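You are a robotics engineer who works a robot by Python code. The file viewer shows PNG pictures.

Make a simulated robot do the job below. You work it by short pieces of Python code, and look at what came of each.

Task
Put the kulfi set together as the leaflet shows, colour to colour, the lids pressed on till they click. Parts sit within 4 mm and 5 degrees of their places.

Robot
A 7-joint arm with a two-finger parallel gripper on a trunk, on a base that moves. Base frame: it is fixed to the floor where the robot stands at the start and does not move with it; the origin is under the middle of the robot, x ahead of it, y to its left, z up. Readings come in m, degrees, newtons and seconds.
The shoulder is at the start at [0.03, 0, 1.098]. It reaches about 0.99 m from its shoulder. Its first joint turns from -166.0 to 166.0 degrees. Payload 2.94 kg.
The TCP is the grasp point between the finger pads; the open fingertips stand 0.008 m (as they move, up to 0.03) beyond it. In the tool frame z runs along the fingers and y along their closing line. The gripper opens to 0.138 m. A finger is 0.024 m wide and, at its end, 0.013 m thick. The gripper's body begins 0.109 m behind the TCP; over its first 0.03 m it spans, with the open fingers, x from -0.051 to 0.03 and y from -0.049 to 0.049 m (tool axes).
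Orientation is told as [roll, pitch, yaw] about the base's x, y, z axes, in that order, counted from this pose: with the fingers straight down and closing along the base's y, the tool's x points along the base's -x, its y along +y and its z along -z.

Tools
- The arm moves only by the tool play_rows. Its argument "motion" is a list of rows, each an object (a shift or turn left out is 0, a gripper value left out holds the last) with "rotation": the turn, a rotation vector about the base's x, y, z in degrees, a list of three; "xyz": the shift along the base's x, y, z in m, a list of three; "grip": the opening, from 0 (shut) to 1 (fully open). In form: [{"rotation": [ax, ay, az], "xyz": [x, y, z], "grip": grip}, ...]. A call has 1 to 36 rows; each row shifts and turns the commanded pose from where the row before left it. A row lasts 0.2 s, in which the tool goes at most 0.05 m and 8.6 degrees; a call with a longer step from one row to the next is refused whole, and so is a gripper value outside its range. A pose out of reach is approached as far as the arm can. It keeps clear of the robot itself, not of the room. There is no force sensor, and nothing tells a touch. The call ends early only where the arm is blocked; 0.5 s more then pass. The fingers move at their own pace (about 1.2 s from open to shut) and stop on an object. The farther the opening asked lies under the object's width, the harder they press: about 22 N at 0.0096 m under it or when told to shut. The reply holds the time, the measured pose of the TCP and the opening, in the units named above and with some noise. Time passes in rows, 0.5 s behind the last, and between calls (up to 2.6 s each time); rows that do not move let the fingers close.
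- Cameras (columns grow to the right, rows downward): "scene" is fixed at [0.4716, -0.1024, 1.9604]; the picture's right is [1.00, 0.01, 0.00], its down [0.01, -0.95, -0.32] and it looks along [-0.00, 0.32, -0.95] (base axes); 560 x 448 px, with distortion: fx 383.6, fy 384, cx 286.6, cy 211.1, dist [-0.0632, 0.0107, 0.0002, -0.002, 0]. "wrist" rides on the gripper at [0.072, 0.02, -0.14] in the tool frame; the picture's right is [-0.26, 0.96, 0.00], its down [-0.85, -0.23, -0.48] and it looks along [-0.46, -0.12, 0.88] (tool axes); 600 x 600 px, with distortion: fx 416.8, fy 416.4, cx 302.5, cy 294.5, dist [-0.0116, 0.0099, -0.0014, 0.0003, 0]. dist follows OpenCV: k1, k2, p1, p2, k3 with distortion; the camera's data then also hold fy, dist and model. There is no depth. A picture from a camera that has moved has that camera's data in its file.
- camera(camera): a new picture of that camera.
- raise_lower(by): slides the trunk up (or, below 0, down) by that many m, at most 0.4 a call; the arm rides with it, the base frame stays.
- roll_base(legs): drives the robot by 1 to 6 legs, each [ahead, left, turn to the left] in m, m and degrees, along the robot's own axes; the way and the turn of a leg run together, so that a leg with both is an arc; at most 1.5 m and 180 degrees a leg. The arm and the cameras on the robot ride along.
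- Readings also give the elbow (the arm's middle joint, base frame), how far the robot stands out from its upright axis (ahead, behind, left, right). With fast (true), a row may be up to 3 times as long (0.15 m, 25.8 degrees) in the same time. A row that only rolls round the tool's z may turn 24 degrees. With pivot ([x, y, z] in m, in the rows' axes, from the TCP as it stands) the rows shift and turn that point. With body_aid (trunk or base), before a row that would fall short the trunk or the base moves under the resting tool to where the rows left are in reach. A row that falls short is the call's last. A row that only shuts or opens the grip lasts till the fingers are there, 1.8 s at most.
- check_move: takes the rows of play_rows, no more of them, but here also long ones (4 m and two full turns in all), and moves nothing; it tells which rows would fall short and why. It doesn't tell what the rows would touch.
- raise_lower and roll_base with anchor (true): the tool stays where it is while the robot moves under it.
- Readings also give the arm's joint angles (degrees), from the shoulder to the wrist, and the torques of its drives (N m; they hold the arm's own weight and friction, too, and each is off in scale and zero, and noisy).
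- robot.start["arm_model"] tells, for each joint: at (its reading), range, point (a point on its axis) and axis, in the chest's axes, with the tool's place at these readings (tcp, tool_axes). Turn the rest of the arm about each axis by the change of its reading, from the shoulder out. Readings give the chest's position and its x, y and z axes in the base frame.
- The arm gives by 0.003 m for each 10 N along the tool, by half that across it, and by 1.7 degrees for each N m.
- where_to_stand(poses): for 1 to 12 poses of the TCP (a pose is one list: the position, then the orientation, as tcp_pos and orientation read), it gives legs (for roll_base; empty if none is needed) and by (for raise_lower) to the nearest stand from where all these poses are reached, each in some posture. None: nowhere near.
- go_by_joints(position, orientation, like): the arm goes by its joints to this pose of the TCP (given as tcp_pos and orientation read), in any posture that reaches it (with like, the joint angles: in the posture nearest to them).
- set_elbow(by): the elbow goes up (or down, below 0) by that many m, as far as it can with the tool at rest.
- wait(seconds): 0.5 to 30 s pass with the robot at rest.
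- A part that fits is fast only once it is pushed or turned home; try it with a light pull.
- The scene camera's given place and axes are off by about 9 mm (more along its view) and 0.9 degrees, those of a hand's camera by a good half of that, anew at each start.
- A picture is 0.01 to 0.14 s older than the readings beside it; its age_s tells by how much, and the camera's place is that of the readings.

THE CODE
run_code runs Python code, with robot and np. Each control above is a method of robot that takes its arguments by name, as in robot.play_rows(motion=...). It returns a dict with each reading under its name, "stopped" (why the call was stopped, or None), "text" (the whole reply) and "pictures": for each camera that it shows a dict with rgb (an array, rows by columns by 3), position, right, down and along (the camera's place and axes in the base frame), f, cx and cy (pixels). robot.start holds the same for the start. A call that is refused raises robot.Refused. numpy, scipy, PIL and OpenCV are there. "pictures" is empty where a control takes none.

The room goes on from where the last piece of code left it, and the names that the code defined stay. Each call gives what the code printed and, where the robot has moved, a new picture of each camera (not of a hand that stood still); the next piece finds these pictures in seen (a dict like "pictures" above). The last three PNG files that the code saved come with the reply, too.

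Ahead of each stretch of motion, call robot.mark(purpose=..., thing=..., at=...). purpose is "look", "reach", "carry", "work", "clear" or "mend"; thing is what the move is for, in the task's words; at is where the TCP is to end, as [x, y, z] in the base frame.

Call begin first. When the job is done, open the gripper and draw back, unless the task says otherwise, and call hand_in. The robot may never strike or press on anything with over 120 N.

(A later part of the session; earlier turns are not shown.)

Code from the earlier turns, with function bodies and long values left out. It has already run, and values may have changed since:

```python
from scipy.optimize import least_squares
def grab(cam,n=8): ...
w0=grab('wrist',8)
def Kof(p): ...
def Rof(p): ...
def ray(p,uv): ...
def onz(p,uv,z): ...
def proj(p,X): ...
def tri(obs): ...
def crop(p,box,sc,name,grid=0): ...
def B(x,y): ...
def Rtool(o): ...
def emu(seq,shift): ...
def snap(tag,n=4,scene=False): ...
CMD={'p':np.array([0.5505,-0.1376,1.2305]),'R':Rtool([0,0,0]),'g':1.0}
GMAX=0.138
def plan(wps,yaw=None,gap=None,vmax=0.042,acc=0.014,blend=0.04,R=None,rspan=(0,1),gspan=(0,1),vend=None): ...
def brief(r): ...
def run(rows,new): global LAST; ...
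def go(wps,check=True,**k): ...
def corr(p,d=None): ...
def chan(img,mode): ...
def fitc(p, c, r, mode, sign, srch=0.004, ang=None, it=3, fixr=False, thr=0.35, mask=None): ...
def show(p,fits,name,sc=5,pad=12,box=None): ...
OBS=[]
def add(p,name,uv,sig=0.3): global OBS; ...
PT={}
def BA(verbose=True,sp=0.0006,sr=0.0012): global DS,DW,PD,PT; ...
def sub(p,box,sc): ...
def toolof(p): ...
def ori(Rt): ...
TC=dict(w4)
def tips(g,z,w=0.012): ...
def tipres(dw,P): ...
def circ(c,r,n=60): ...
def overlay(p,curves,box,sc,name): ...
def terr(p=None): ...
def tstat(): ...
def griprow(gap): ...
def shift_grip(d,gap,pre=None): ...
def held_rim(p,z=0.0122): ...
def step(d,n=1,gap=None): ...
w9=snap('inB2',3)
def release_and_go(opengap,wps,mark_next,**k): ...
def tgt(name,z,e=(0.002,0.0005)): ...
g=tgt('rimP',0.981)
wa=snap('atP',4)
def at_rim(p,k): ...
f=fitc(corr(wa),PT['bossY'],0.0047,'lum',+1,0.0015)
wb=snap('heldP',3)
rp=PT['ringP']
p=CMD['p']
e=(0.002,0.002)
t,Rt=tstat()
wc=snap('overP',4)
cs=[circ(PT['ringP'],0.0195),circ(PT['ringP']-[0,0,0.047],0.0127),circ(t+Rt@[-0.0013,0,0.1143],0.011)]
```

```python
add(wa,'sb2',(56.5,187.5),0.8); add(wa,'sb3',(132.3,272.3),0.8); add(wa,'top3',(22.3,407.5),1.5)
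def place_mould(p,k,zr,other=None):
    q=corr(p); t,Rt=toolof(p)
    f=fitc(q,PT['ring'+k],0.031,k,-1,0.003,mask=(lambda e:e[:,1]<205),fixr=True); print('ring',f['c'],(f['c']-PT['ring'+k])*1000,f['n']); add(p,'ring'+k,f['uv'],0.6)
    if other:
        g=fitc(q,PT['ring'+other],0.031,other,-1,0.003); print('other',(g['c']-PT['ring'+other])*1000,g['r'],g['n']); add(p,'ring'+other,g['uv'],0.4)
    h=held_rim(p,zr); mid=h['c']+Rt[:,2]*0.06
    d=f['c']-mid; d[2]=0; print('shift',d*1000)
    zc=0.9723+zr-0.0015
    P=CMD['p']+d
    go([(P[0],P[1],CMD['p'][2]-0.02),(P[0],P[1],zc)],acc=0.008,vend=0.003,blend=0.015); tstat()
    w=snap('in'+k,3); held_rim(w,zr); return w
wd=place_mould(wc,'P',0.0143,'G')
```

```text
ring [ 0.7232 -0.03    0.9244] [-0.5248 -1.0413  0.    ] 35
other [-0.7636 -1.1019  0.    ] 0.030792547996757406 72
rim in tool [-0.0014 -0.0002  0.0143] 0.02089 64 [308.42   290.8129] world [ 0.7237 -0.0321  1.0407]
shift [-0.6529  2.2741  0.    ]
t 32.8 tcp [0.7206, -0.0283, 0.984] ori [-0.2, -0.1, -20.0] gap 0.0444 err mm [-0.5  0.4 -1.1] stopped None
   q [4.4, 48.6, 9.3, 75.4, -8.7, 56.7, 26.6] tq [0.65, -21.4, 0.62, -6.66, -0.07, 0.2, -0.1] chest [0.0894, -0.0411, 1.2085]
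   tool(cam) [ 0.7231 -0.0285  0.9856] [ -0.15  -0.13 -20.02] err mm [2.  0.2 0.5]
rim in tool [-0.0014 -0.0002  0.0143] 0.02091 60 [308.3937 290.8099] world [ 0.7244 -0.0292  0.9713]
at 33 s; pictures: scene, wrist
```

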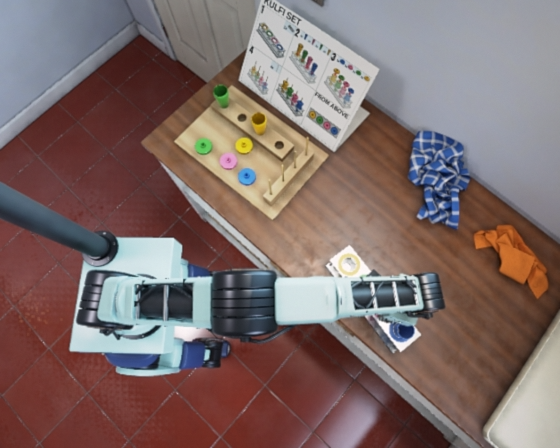

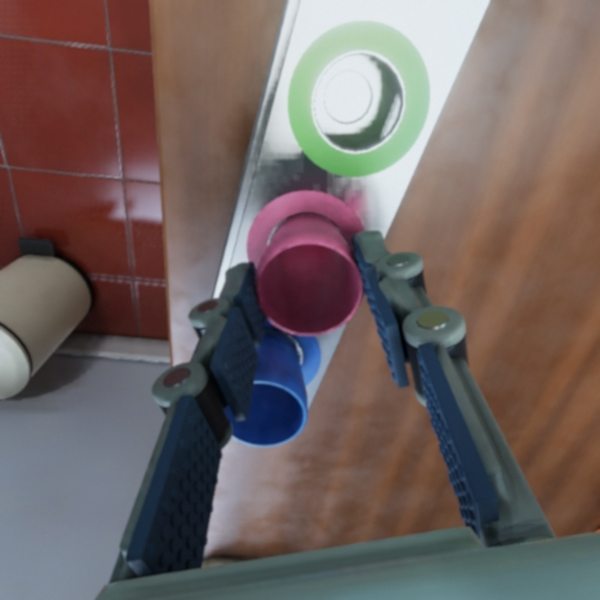

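```python
g=fitc(corr(wd),PT['ringG'],0.031,'G',-1,0.003); print('G',(g['c']-PT['ringG'])*1000,g['r'],g['n']); add(wd,'ringG',g['uv'],0.4)
p=CMD['p']; g=tgt('rimG',0.981,(0.0015,0.0))
release_and_go(0.061,[(p[0],p[1],1.085),(g[0]+0.01,g[1]-0.015,1.085),(g[0],g[1],1.02),g],('pink mould','green mould'),yaw=40,blend=[0.06,0.06,0.02],rspan=(0.08,0.85),vend=0.008); t,Rt=tstat()
we=snap('atG',4); dd=at_rim(we,'G')
```

```text
G [ 0.9485 -1.1066  0.    ] 0.031045713757418048 71
t 33.3 tcp [0.7206, -0.0282, 0.984] ori [0.3, 0.1, -20.0] gap 0.061 err mm [-0.5  0.5 -1.1] stopped None
   q [4.8, 48.6, 9.6, 75.4, -8.3, 56.7, 26.2] tq [0.86, -21.57, 1.14, -7.15, -0.12, 0.09, -0.05] chest [0.0894, -0.041, 1.2085]
t 39.0 tcp [0.2563, 0.6154, 0.9804] ori [0.1, 0.0, 39.6] gap 0.061 err mm [ 0.6  1.9 -0.6] stopped None
   q [-66.8, 63.3, 27.4, 51.3, -25.9, 70.1, 49.6] tq [0.7, -25.19, 2.63, -6.67, -0.08, -0.06, -0.07] chest [0.0894, -0.0411, 1.2083]
   tool(cam) [0.2578 0.6135 0.9798] [ 0.13 -0.14 39.53] err mm [ 2.2 -0.  -1.2]
rim in tool [-0.     -0.0005  0.0129] 0.02074958029180886 72 vs map [ 1.0339 -0.3639  0.    ]
at 39 s; pictures: scene, wrist
```

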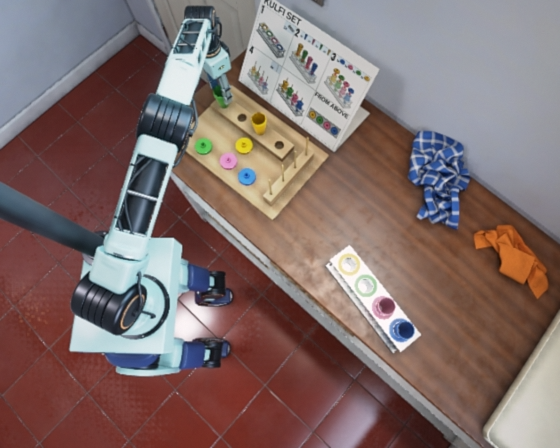

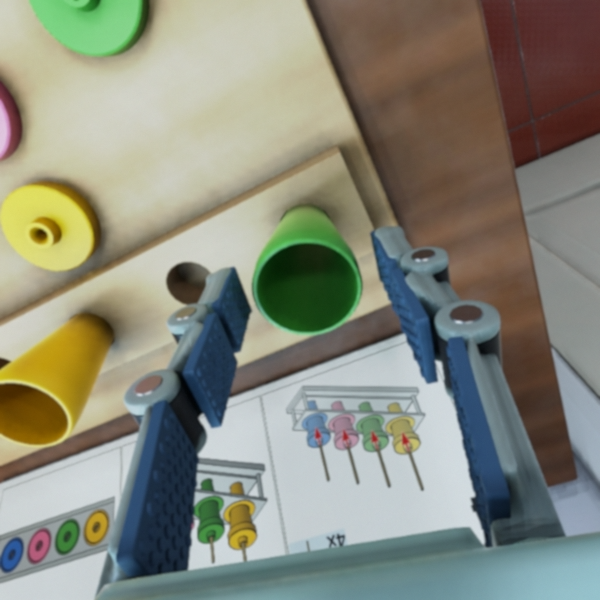

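```python
f=fitc(corr(we),PT['bossY'],0.0047,'lum',+1,0.0015); print(f['c']-PT['bossY'],f['r'],f['n']); add(we,'bossY',f['uv'],0.8)
f=fitc(corr(we),PT['rimY'],0.0205,'lum',+1,0.002); print(f['c']-PT['rimY'],f['n']); add(we,'rimY',f['uv'],0.7)
BA(False)
rp=PT['ringG']; p=CMD['p']; e=(0.0018,0.0005)
wps=[(p[0],p[1],1.085),(0.40,0.416,1.168),(0.56,0.2,1.168),(rp[0]-e[0],rp[1]-e[1],1.13),(rp[0]-e[0],rp[1]-e[1],1.055)]
kw=dict(yaw=-20,blend=[0.055,0.08,0.08,0.05],rspan=(0.12,0.88))
print(robot.check_move(motion=plan(wps,**kw)[0])['text'])
run([griprow(0.038)],{'g':0.038/GMAX})
robot.mark(purpose='carry',thing='green mould',at=[rp[0],rp[1],0.985])
go(wps,**kw); t,Rt=tstat()
wf=snap('overG',4); h=held_rim(wf,0.0129)
cs=[circ(PT['ringG'],0.0195),circ(PT['ringG']-[0,0,0.047],0.0127),circ(h['c']+Rt[:,2]*0.1,0.011)]
overlay(wf,cs,(220,20,420,400),3,'b.png')
```

```text
[0.0002 0.0002 0.    ] 0.004997999655723085 72
[ 0.0005 -0.      0.    ] 49
cost 563.0 DW mm [-2.7506 -4.5684 -3.1553] deg [ 0.0197  0.0709 -0.2228] sd [0.4856 0.5089 0.8707] [0.1285 0.1074 0.1075]
DS [-17.1259  -6.5795  -8.3231] [-0.7394  0.7136  0.2078]
every row is in reach
t 39.7 tcp [0.2564, 0.6154, 0.9804] ori [0.1, 0.0, 39.6] gap 0.0448 err mm [ 0.7  1.9 -0.6] stopped None
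   q [-66.8, 63.3, 27.4, 51.4, -25.9, 70.1, 49.7] tq [0.65, -24.48, 2.74, -6.92, -0.11, 0.02, -0.02] chest [0.0894, -0.0411, 1.2083]
t 45.0 tcp [0.6788, 0.0286, 1.0548] ori [-0.1, 0.2, -20.1] gap 0.0448 err mm [ 1.   0.9 -0.2] stopped None
   q [-0.5, 37.6, 9.7, 83.2, -6.9, 59.9, 31.8] tq [1.23, -19.29, 0.52, -7.74, -0.01, 0.09, -0.09] chest [0.0894, -0.0411, 1.2086]
   tool(cam) [0.6802 0.0275 1.0533] [ -0.15   0.01 -20.  ] err mm [ 2.3 -0.2 -1.7]
rim in tool [ 0.0001 -0.0002  0.0129] 0.02081 66 [307.8065 289.3271] world [0.6799 0.0273 1.0404]
at 45 s; pictures: scene, wrist, b.png
```

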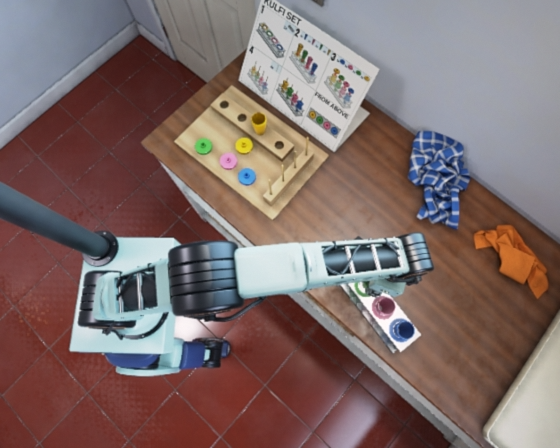

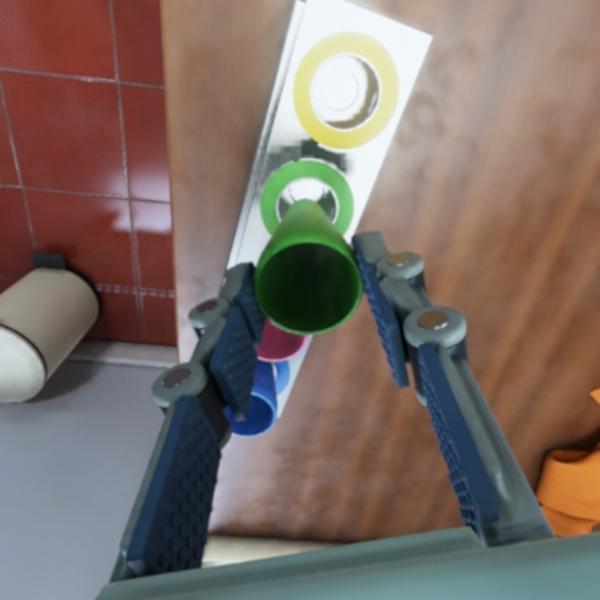

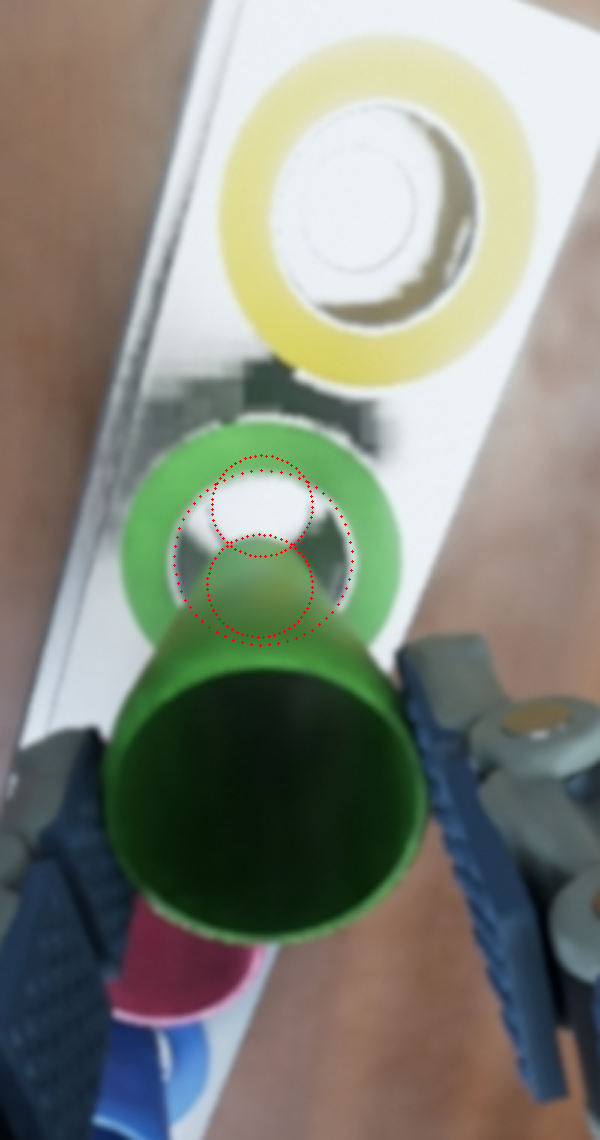

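```python
for o in OBS:
    e=proj(corr(o[0]),PT[o[1]])[0]-o[2]
    if np.abs(e).max()>2: print(o[0].get('tag','scene'),o[1],o[2],e)
```

```text
scene top2 [294.8571 151.    ] [-2.1447 -0.9369]
way1 top3 [246.8 379.3] [ -1.4475 -41.4488]
scene top3 [307.2857 137.2857] [-17.0713   7.6878]
scene sb0 [270.5714 193.5714] [-3.3821 -4.6715]
scene sb1 [282.5714 180.    ] [-4.2076 -3.6307]
way1 sb2 [241.8 281.8] [  0.0096 -31.4495]
scene sb2 [294.5714 166.8571] [-15.6488   2.6522]
way1 sb3 [257.2 322. ] [ -0.5628 -32.2306]
scene sb3 [305.8571 154.4286] [-17.2163   3.9987]
atP rimY [489.1183 192.9322] [-2.2616  1.1871]
atP bossY [399.3858  14.9917] [-1.5005  2.2374]
atP sb2 [ 56.5 187.5] [0.6928 4.6968]
atP sb3 [132.3 272.3] [0.8825 3.7034]
atP top3 [ 22.3 407.5] [5.2072 5.8224]
inP ringG [357.9965 104.4878] [-0.4054 -3.7509]
at 45 s; pictures: none, as the robot has not moved
```

```python
OBS=[o for o in OBS if not(o[0] is wa and o[1] in('sb2','sb3','top3'))]
add(wa,'sb1',(56.5,187.5),0.8); add(wa,'sb2',(132.3,272.3),0.8); add(wa,'top2',(22.3,407.5),1.5)
BA(True,sp=0.0007)
wg=place_mould(wf,'G',0.0129,'Y')
```

```text
cost 10.5 DW mm [-2.5665 -4.9034 -2.8946] deg [-0.0964  0.0669  0.0498] sd [0.4945 0.5055 0.8617] [0.1295 0.1122 0.0997]
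DS [ 1.3167  5.0776 -6.3578] [-0.1813 -0.1231  0.27  ]
bossB [0.3413 0.3669 0.8878] [0.9 0.9 1.5]
bossG [0.1971 0.4709 0.8878] [0.9 1.  1.5]
bossP [0.2807 0.4196 0.8878] [0.9 0.9 1.5]
bossY [0.3277 0.4725 0.8878] [0.7 0.6 1.3]
lidB [0.3411 0.3666 0.8767] [0.9 0.9 2. ]
lidG [0.1974 0.4706 0.8767] [0.9 1.1 2. ]
lidP [0.2805 0.4188 0.8767] [0.9 0.9 2. ]
lidY [0.3274 0.4729 0.8767] [0.8 0.7 1.9]
rimB [0.318  0.5641 0.9679] [0.6 0.6 1.2]
rimG [0.2575 0.613  0.9679] [0.6 0.7 1.2]
rimP [0.4393 0.4662 0.9677] [0.8 0.6 1.1]
rimY [0.3786 0.5152 0.9678] [0.7 0.5 1.1]
ringB [ 0.7669 -0.087   0.9252] [0.8 0.6 1.6]
ringG [0.6806 0.0282 0.9251] [0.7 0.6 1.6]
ringP [ 0.7237 -0.0295  0.9251] [0.7 0.5 1.5]
ringY [0.6373 0.0859 0.9251] [0.8 0.8 1.6]
sb0 [0.4192 0.296  0.9124] [1.  0.8 1.6]
sb1 [0.4538 0.3387 0.9124] [0.9 0.7 1.5]
sb2 [0.4883 0.3816 0.9124] [1.  0.7 1.6]
sb3 [0.523  0.4245 0.9124] [1.3 1.  1.6]
top0 [0.4188 0.296  1.0168] [0.9 0.7 1.4]
top1 [0.4537 0.3388 1.0168] [1.  0.8 1.4]
top2 [0.4883 0.3817 1.0167] [1.  0.7 1.3]
top3 [0.5224 0.4239 1.0167] [1.2 0.9 1.4]
start rms px 0.06 max ringB 0.09
base rms px 0.07 max ringB 0.09
trunk rms px 0.03 max ringB 0.07
scene rms px 0.15 max top1 0.28
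way1 rms px 0.09 max bossY 0.45
preB rms px 0.08 max rimG 0.18
atB rms px 0.17 max bossY 0.4
overB rms px 0.05 max ringB 0.07
inB rms px 0.02 max ringP 0.03
atP rms px 0.22 max bossY 0.52
overP rms px 0.07 max ringG 0.1
inP rms px 0.07 max ringG 0.1
atG rms px 0.1 max rimY 0.15
start [0.2161 0.1193 0.0567] [-0.0035  0.0179 -0.0003]
base [ 0.0215  0.1318 -0.115 ] [-0.0116  0.0028  0.0026]
trunk [ 0.0422 -0.2748 -0.0101] [ 0.0253  0.0037 -0.0027]
way1 [ 0.2232 -0.0132  0.0481] [ 0.001   0.0085 -0.0072]
preB [-0.1808  0.5116  0.6004] [-0.0228 -0.0102 -0.0049]
atB [-0.0423 -0.1384 -0.6006] [ 0.0127 -0.0058 -0.0011]
overB [-0.4226  0.4186  0.1436] [-0.0208 -0.0179 -0.0066]
inB [-0.2051  0.117   0.0895] [-0.0048 -0.0067 -0.0021]
atP [-0.381  -0.3982  0.1984] [ 0.0047 -0.0083  0.0149]
overP [0.6785 0.2061 0.0702] [-0.0094  0.0254  0.0125]
inP [-0.108  -0.7839 -0.3037] [ 0.0256 -0.0021 -0.0043]
atG [ 0.1991 -0.1036 -0.2359] [-0.0023 -0.0006 -0.0044]
ring [0.681  0.027  0.9251] [ 0.3578 -1.1982  0.    ] 34
other [ 0.3268 -1.0733  0.    ] 0.03055442170528626 72
rim in tool [ 0.0001 -0.0001  0.0129] 0.0208 66 [307.8203 289.3357] world [0.6801 0.0275 1.0404]
shift [ 0.9523 -0.3334  0.    ]
t 46.8 tcp [0.679, 0.0292, 0.9842] ori [-0.1, 0.1, -20.1] gap 0.0448 err mm [0.2 1.9 0.5] stopped None
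   q [-1.2, 43.2, 8.7, 85.9, -7.6, 51.6, 32.4] tq [1.43, -19.42, 0.96, -6.95, -0.03, 0.0, -0.1] chest [0.0892, -0.0411, 1.2086]
   tool(cam) [0.6805 0.0283 0.9844] [ -0.07  -0.1  -20.1 ] err mm [1.7 1.  0.7]
rim in tool [ 0.0001 -0.      0.0129] 0.02087 58 [307.8531 289.3177] world [0.6805 0.0283 0.9715]
at 47 s; pictures: scene, wrist
```

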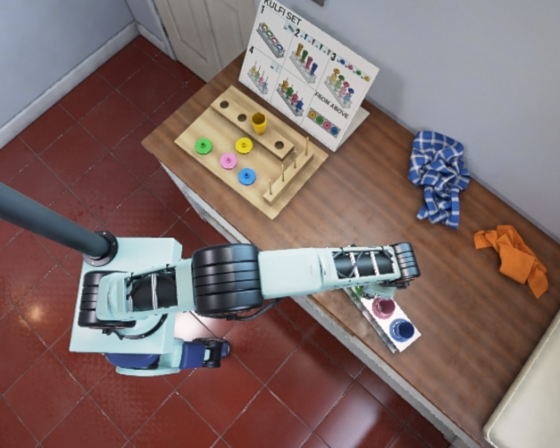

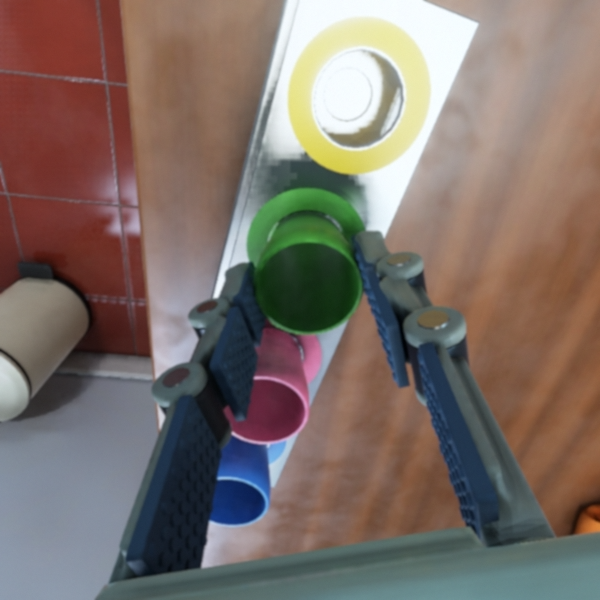

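```python
g=fitc(corr(wg),PT['ringY'],0.031,'Y',-1,0.003); print('Y',(g['c']-PT['ringY'])*1000,g['r'],g['n']); add(wg,'ringY',g['uv'],0.4)
p=CMD['p']; g=tgt('rimY',0.9815,(0.0015,0.0003))
release_and_go(0.061,[(p[0],p[1],1.085),(g[0],g[1],1.09),g],('green mould','yellow mould'),yaw=30,blend=[0.06,0.065],rspan=(0.08,0.85),vend=0.008); t,Rt=tstat()
wh=snap('atY',4); dd=at_rim(wh,'Y')
```

```text
Y [ 0.4951 -0.4981  0.    ] 0.03074226775635983 72
t 47.4 tcp [0.6789, 0.0286, 0.9834] ori [-0.1, 0.2, -20.1] gap 0.0608 err mm [ 0.1  1.3 -0.3] stopped None
   q [-1.2, 43.3, 8.7, 85.8, -7.6, 51.6, 32.4] tq [0.66, -20.53, 0.51, -6.22, -0.11, -0.04, -0.04] chest [0.0894, -0.0411, 1.2086]
t 52.0 tcp [0.3778, 0.5156, 0.9814] ori [0.0, 0.0, 29.7] gap 0.0608 err mm [ 0.7  0.7 -0.1] stopped None
   q [-51.9, 52.1, 22.8, 72.4, -20.8, 59.3, 47.6] tq [0.49, -21.55, 2.13, -6.29, -0.18, -0.07, -0.06] chest [0.0894, -0.0411, 1.2088]
   tool(cam) [0.379  0.5151 0.9819] [ 0.14 -0.22 29.76] err mm [1.8 0.2 0.4]
rim in tool [0.0005 0.0003 0.0141] 0.020682437324272787 72 vs map [-0.1882  0.0271  0.    ]
at 52 s; pictures: scene, wrist
```

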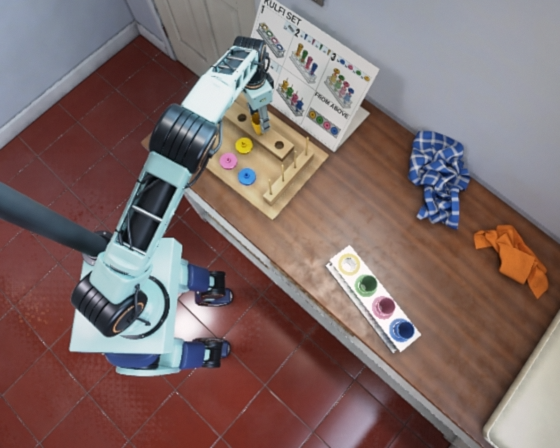

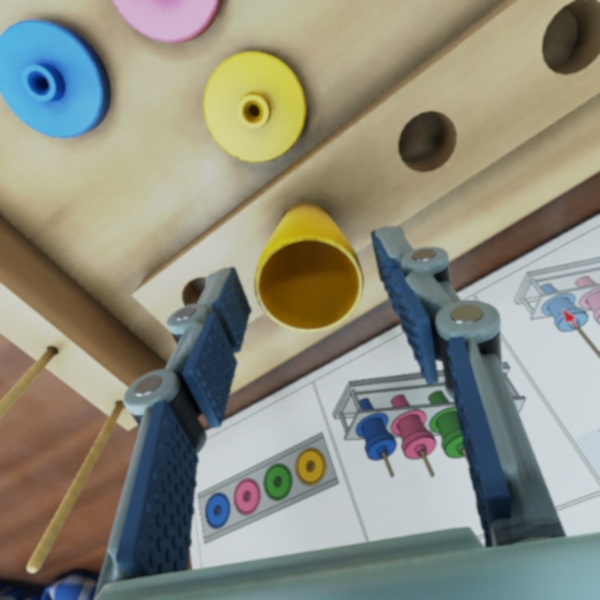

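```python
for k in 'YB':
    f=fitc(corr(wh),PT['boss'+k],0.0047,'lum',+1,0.002); print(f['c']-PT['boss'+k],f['r'],f['n']); add(wh,'boss'+k,f['uv'],0.8)
rp=PT['ringY']; p=CMD['p']; e=(0.0016,0.0005)
run([griprow(0.038)],{'g':0.038/GMAX})
robot.mark(purpose='carry',thing='yellow mould',at=[rp[0],rp[1],0.985])
go([(p[0],p[1],1.168),(0.53,0.264,1.168),(rp[0]-e[0],rp[1]-e[1],1.13),(rp[0]-e[0],rp[1]-e[1],1.055)],yaw=-20,blend=[0.075,0.08,0.05],rspan=(0.15,0.85)); t,Rt=tstat()
wi=snap('overY',4); h=held_rim(wi,0.0141)
cs=[circ(PT['ringY'],0.0195),circ(PT['ringY']-[0,0,0.047],0.0127),circ(h['c']+Rt[:,2]*0.1,0.011)]
overlay(wi,cs,(220,120,420,400),3,'b.png')
crop(wh,(0,0,320,180),4,'a.png',20)
```

```text
[ 0.0001 -0.0001  0.    ] 0.00445352744441807 55
[-0.0001 -0.0002  0.    ] 0.005214401627063417 72
t 52.8 tcp [0.3779, 0.5154, 0.9812] ori [0.0, 0.0, 29.7] gap 0.0452 err mm [ 0.8  0.5 -0.3] stopped None
   q [-51.9, 52.1, 22.8, 72.4, -20.8, 59.3, 47.6] tq [0.81, -22.37, 2.21, -6.99, -0.08, 0.0, -0.03] chest [0.0894, -0.0411, 1.2088]
t 57.4 tcp [0.636, 0.085, 1.0557] ori [0.1, -0.3, -20.3] gap 0.0452 err mm [ 0.3 -0.4  0.7] stopped None
   q [-6.4, 32.7, 9.9, 91.6, -6.5, 56.0, 38.6] tq [0.92, -18.98, 0.62, -6.84, -0.12, 0.02, -0.03] chest [0.0885, -0.0397, 1.2092]
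   tool(cam) [0.6384 0.0857 1.056 ] [  0.18  -0.3  -20.25] err mm [2.6 0.3 1. ]
rim in tool [ 0.0003 -0.0001  0.0141] 0.02072 72 [307.6109 287.4958] world [0.6381 0.0858 1.0419]
at 57 s; pictures: scene, wrist, b.png, a.png
```

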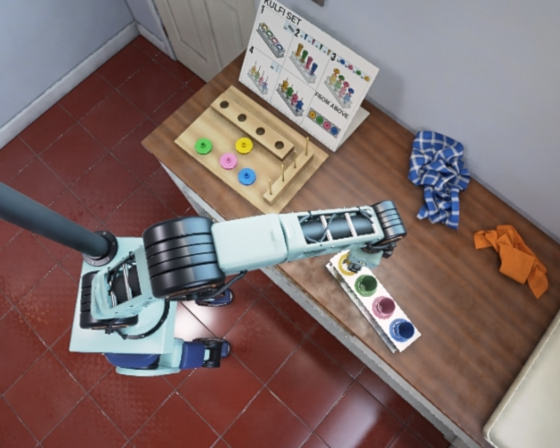

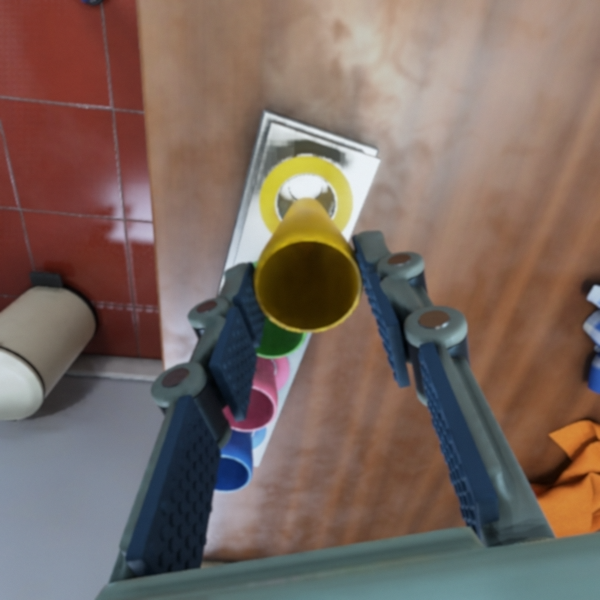

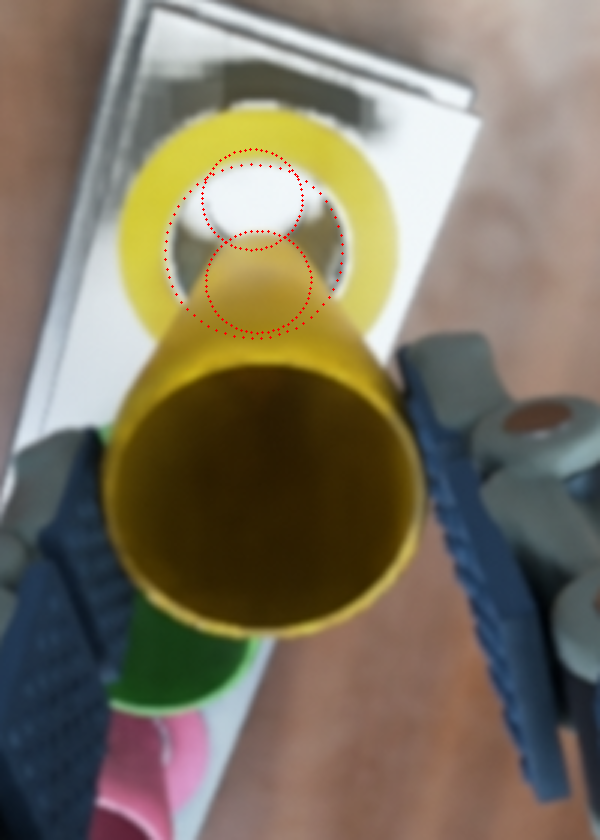

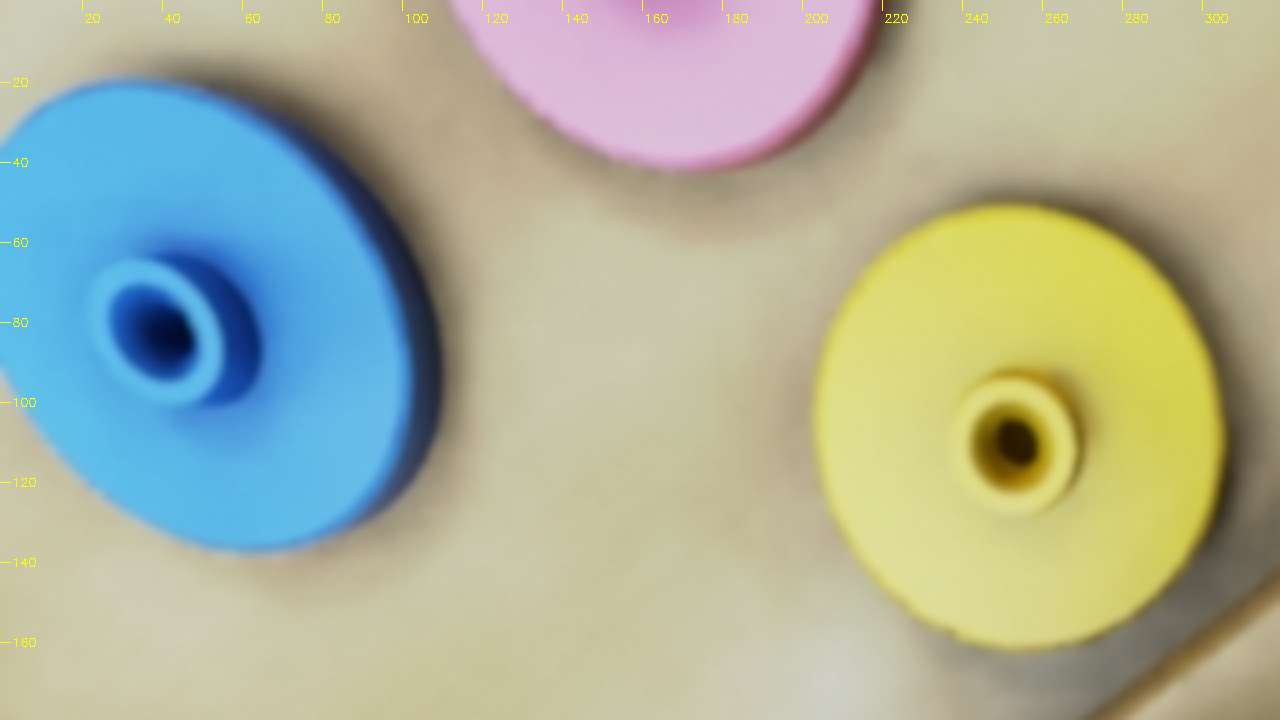

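```python
wj=place_mould(wi,'Y',0.0141)
BA(False,sp=0.0007)
for k in 'BPGY': print(k,PT['boss'+k],PT['lid'+k])
cs=[]
for k in 'BY':
    c=PT['boss'+k]; cs+=[circ(c,0.008,30),circ([c[0],c[1],0.878],0.008,30),circ([c[0],c[1],0.878],0.0275),circ([c[0],c[1],0.868],0.0275)]
overlay(wh,cs,(0,0,320,180),4,'a.png')
c=PT['bossY']; cs=[circ(c,0.008,30),circ([c[0],c[1],0.878],0.008,30),circ([c[0],c[1],0.878],0.0275),circ([c[0],c[1],0.868],0.0275)]
overlay(we,cs,(0,170,120,290),8,'b.png')
```

```text
ring [0.638  0.0864 0.9251] [0.6875 0.476  0.    ] 36
rim in tool [ 0.0003 -0.0001  0.0141] 0.02072 72 [307.6109 287.4958] world [0.6381 0.0858 1.0419]
shift [-0.4672  0.501   0.    ]
t 59.1 tcp [0.6346, 0.0867, 0.9853] ori [0.0, -0.1, -20.1] gap 0.0452 err mm [-0.7  0.8  0.4] stopped None
   q [-7.3, 38.7, 8.8, 94.3, -7.5, 47.6, 39.4] tq [0.5, -18.63, 0.45, -6.66, -0.19, 0.02, -0.01] chest [0.0886, -0.0396, 1.2093]
   tool(cam) [0.6374 0.0852 0.9847] [  0.02  -0.15 -20.21] err mm [ 2.2 -0.7 -0.2]
rim in tool [ 0.0003 -0.0001  0.0141] 0.02073 69 [307.6331 287.5329] world [0.6372 0.0852 0.9706]
cost 11.8 DW mm [-2.5741 -4.9366 -2.8814] deg [-0.1064  0.0609  0.0753] sd [0.4736 0.4852 0.8536] [0.1219 0.1045 0.0962]
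DS [ 1.5414  5.4992 -6.5781] [-0.1659 -0.13    0.2653]
B [0.3412 0.3668 0.8879] [0.3411 0.3666 0.8766]
P [0.2807 0.4195 0.8878] [0.2804 0.4189 0.8766]
G [0.1971 0.4709 0.8878] [0.1974 0.4706 0.8766]
Y [0.3278 0.4725 0.8878] [0.3274 0.4729 0.8766]
at 59 s; pictures: scene, wrist, a.png, b.png
```

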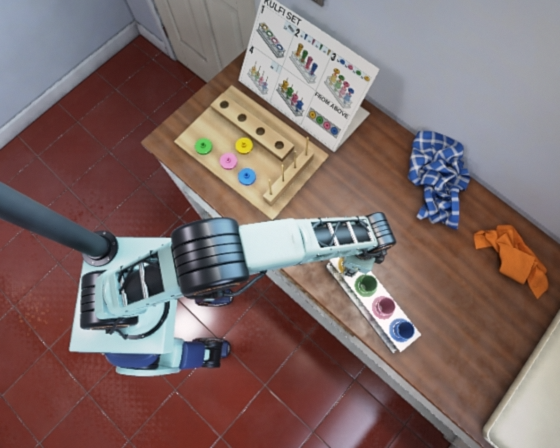

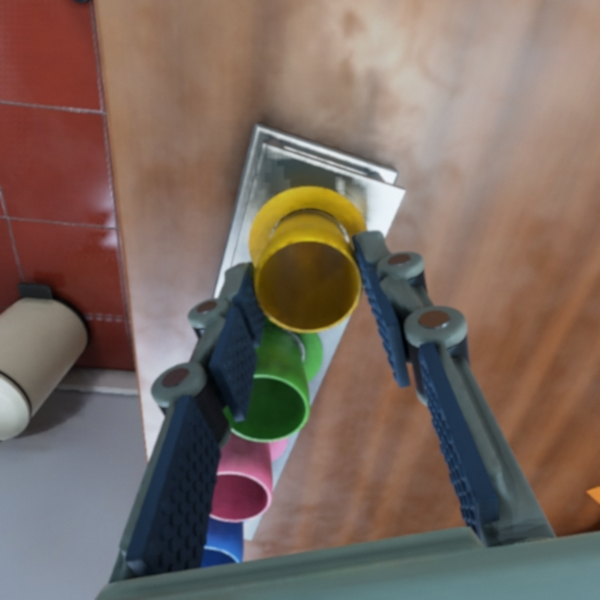

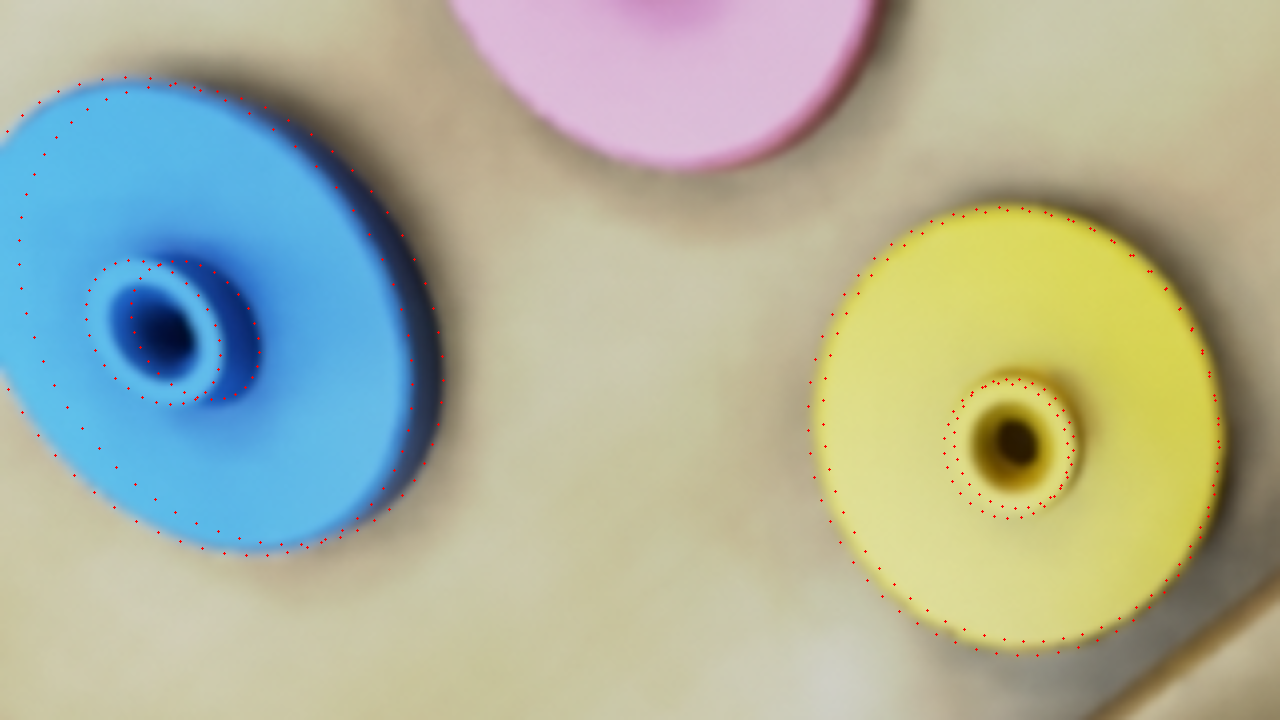

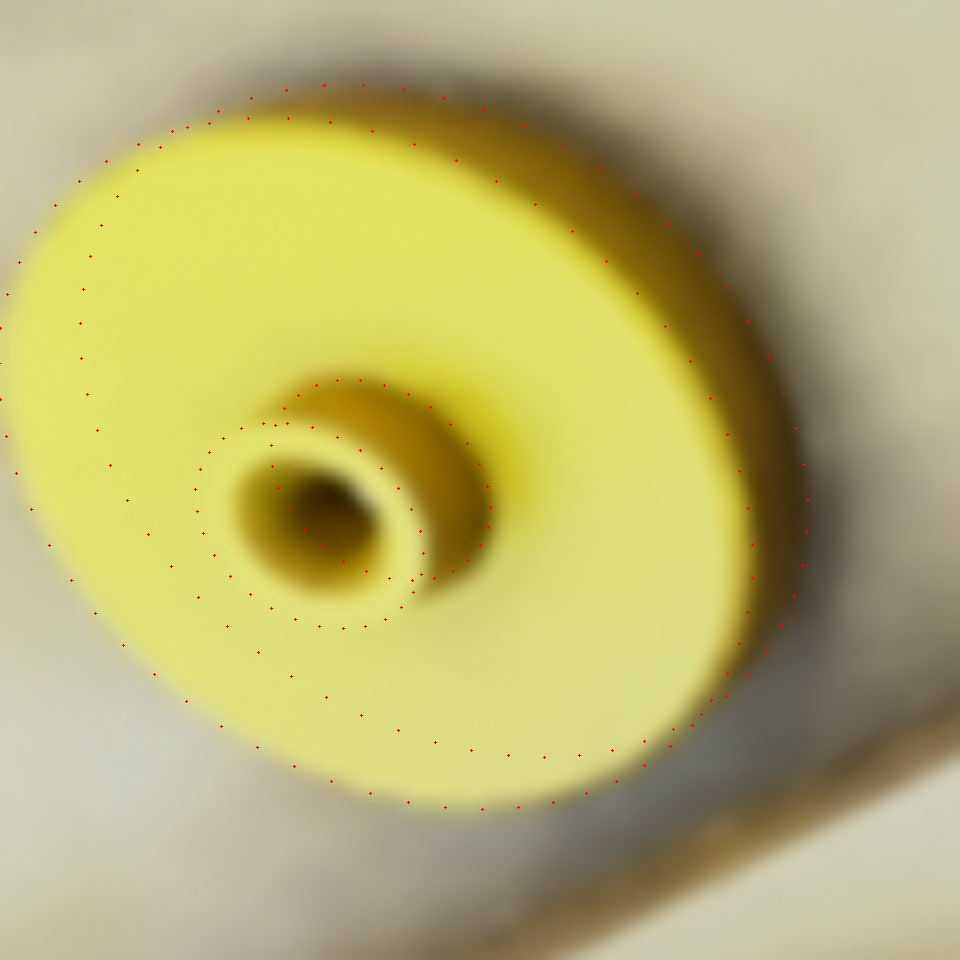

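```python
p=CMD['p']; g=tgt('bossB',0.932,(0.0018,0.0003))
release_and_go(0.061,[(p[0],p[1],1.085),(g[0],g[1],1.085),g],('yellow mould','blue lid'),yaw=12,gap=0.030,gspan=(0.2,0.7),blend=[0.06,0.055],rspan=(0.1,0.8),vend=0.009); t,Rt=tstat()
wk=snap('preLB',5,True)
crop(wk,(220,180,400,360),6,'a.png',10); crop(wk['scene'],(315,235,435,365),8,'b.png')
```

```text
t 59.9 tcp [0.6368, 0.0855, 0.9849] ori [0.0, -0.1, -20.1] gap 0.0617 err mm [ 1.5 -0.4 -0. ] stopped None
   q [-7.3, 38.8, 8.8, 94.0, -7.5, 47.7, 39.4] tq [0.59, -19.53, 0.54, -5.96, -0.15, -0.08, 0.0] chest [0.0885, -0.0397, 1.2092]
t 63.9 tcp [0.3407, 0.3668, 0.9314] ori [0.0, 0.1, 11.5] gap 0.0297 err mm [ 1.3  0.3 -0.6] stopped None
   q [-45.9, 38.2, 19.4, 109.9, -20.8, 35.4, 67.0] tq [1.35, -17.75, 1.61, -4.75, -0.12, -0.12, -0.18] chest [0.0886, -0.0397, 1.2093]
   tool(cam) [0.3422 0.368  0.9325] [-0.01  0.01 11.56] err mm [2.8 1.5 0.5]
at 64 s; pictures: scene, wrist, a.png, b.png
```

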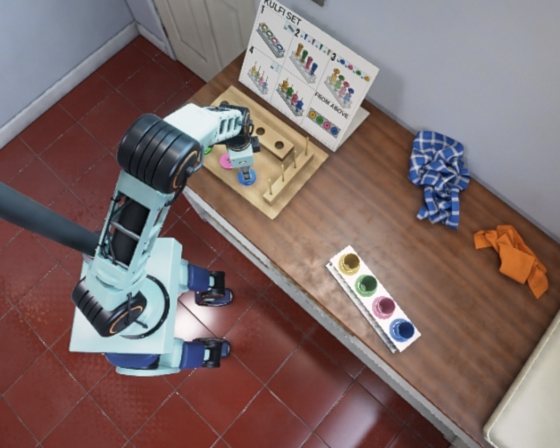

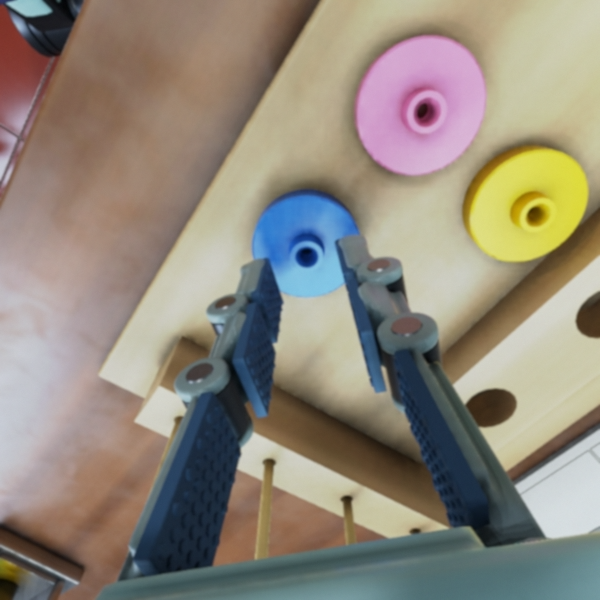

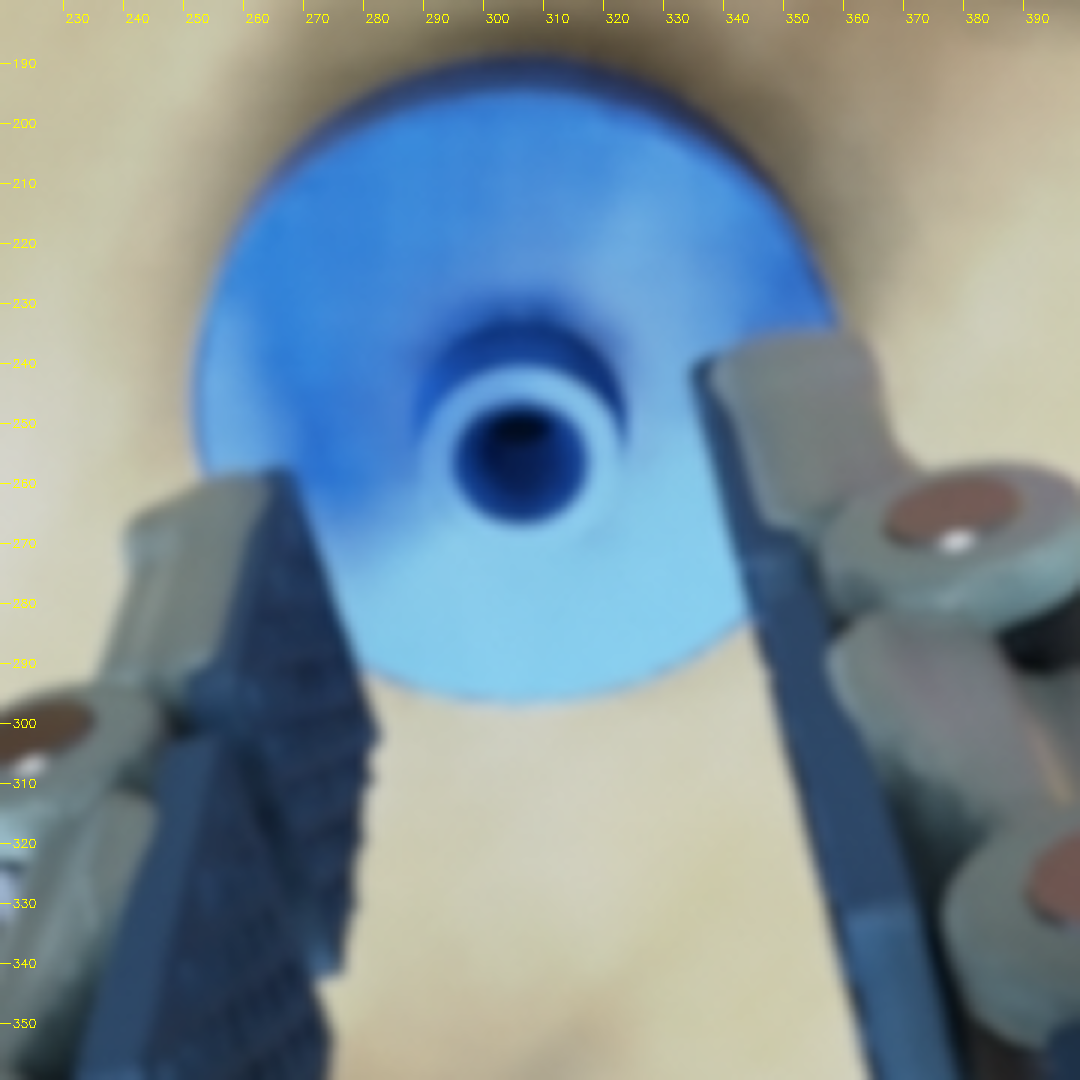

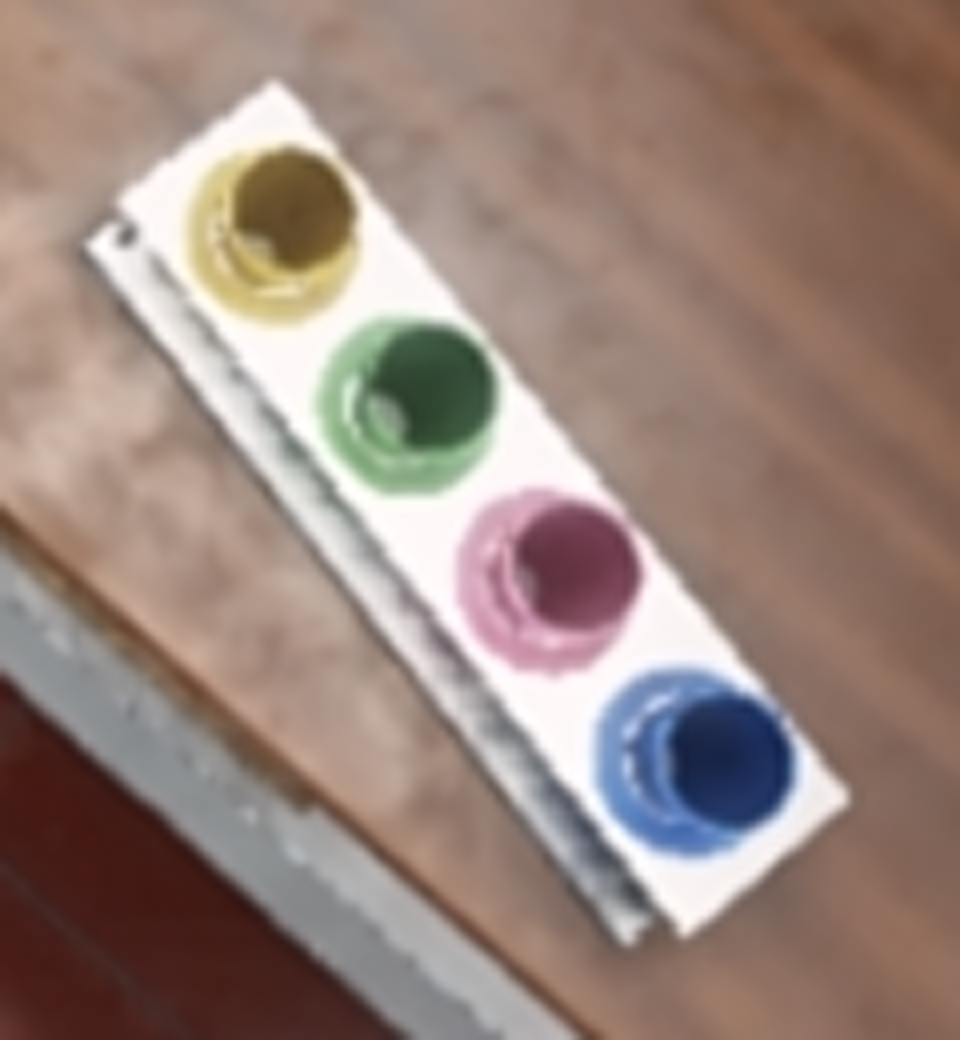

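```python
q=corr(wk)
for k in 'BPY':
    f=fitc(q,PT['boss'+k],0.005,'lum',+1,0.0015); print(k,(f['c']-PT['boss'+k])*1000,f['r'],f['n']); add(wk,'boss'+k,f['uv'],0.6)
BA(False,sp=0.0007)
print([PT['boss'+k] for k in 'BPGY'])
uv=np.array([(268,257.5),(282.7,302.3),(334.6,239.5)])
def f(x): return (proj(corr(TC),tips(0.0299+x[1],x[0],0.0118)[:3]+[x[2],x[3],0])-uv).ravel()
so=least_squares(lambda x:np.r_[f(x),x[2]/0.0003],[.03,0,0,0],x_scale=.001); print(so.x*1000,so.fun)
t,Rt=toolof(wk); q=corr(wk)
f=fitc(q,PT['bossB'],0.005,'lum',+1,0.0015); vB=Rt.T@(f['c']-t); print('boss in tool',vB)
q=corr(wk['scene'])
for k in 'BPGY':
    f=fitc(q,PT['ring'+k]*[1,1,0]+[0,0,0.9715],0.0215,'lum',+1,0.004); print(k,(f['c']-PT['ring'+k])*1000,f['r'],f['n'])
```

```text
B [-0.0243  0.8648  0.    ] 0.005250426218029438 72
P [-0.1649  0.7818  0.    ] 0.005403638000245045 71
Y [-0.4384  1.9177  0.    ] 0.005250012800712466 65
cost 14.1 DW mm [-2.4985 -4.8663 -2.6728] deg [-0.095   0.0435  0.086 ] sd [0.4656 0.4796 0.8436] [0.1198 0.1023 0.0914]
DS [ 1.1818  5.3642 -7.0162] [-0.169  -0.1125  0.2699]
[array([0.3411, 0.367 , 0.8884]), array([0.2809, 0.4194, 0.8884]), array([0.1972, 0.471 , 0.8884]), array([0.3276, 0.4728, 0.8884])]
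[29.216   0.33    0.0024  0.1176] [-0.3568 -0.4129  0.2364 -0.1218  0.1339  0.5266  0.008 ]
boss in tool [ 0.0012 -0.0001  0.0441]
B [ 1.0379 -1.1582 46.3125] 0.020254746848426763 61
P [-0.4147  0.7263 46.3348] 0.02021762485638621 66
G [-0.1099  0.1667 46.3338] 0.020223467433616506 52
Y [-0.2354  0.1556 46.347 ] 0.02010983869638102 60
at 64 s; pictures: none, as the robot has not moved
```

```python
d=Rt@np.array([vB[0],vB[1],0]); d[2]=-(vB[2]+0.010-0.0297)
go([CMD['p']+d],gap=0.026,acc=0.006,vend=0.004); tstat()
run([griprow(0.006)],{'g':0.006/GMAX}); tstat()
wl=snap('heldLB',5)
def held_lid(p,zb=0.0197,k=None,pr=True):
    q=corr(p); t,Rt=toolof(p); f=fitc(q,t+Rt@[0,0,zb],0.0051,'lum',+1,0.0015,thr=0.15)
    f['v']=Rt.T@(f['c']-t)
    if pr: print('hole in tool',f['v'],round(f['r'],5),f['n'],f['uv'],'world',f['c'])
    return f
held_lid(wl); crop(wl,(220,180,400,360),6,'a.png',10)
```

```text
t 65.0 tcp [0.3393, 0.3665, 0.9114] ori [0.1, -0.2, 11.8] gap 0.026 err mm [1.1 0.4 3.8] stopped None
   q [-47.2, 40.6, 17.9, 110.1, -22.0, 32.6, 67.9] tq [-0.58, -12.44, 1.43, -3.11, 0.06, -0.37, -0.03] chest [0.089, -0.0417, 1.2109]
   tool(cam) [0.3402 0.3664 0.9114] [ 0.03 -0.18 11.96] err mm [2.1 0.3 3.8]
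t 65.8 tcp [0.3388, 0.3664, 0.9111] ori [0.1, 0.1, 11.9] gap 0.0171 err mm [0.6 0.3 3.5] stopped None
   q [-46.9, 40.7, 18.2, 110.0, -21.8, 32.7, 67.6] tq [0.92, -13.41, 0.43, -2.86, -0.23, -0.27, -0.06] chest [0.0888, -0.0414, 1.2107]
   tool(cam) [0.3386 0.3669 0.9117] [ 0.06  0.06 11.96] err mm [0.4 0.7 4.1]
hole in tool [0.0007 0.0003 0.0197] 0.00519 72 [308.0597 280.4225] world [0.3378 0.367  0.892 ]
at 66 s; pictures: scene, wrist, a.png
```

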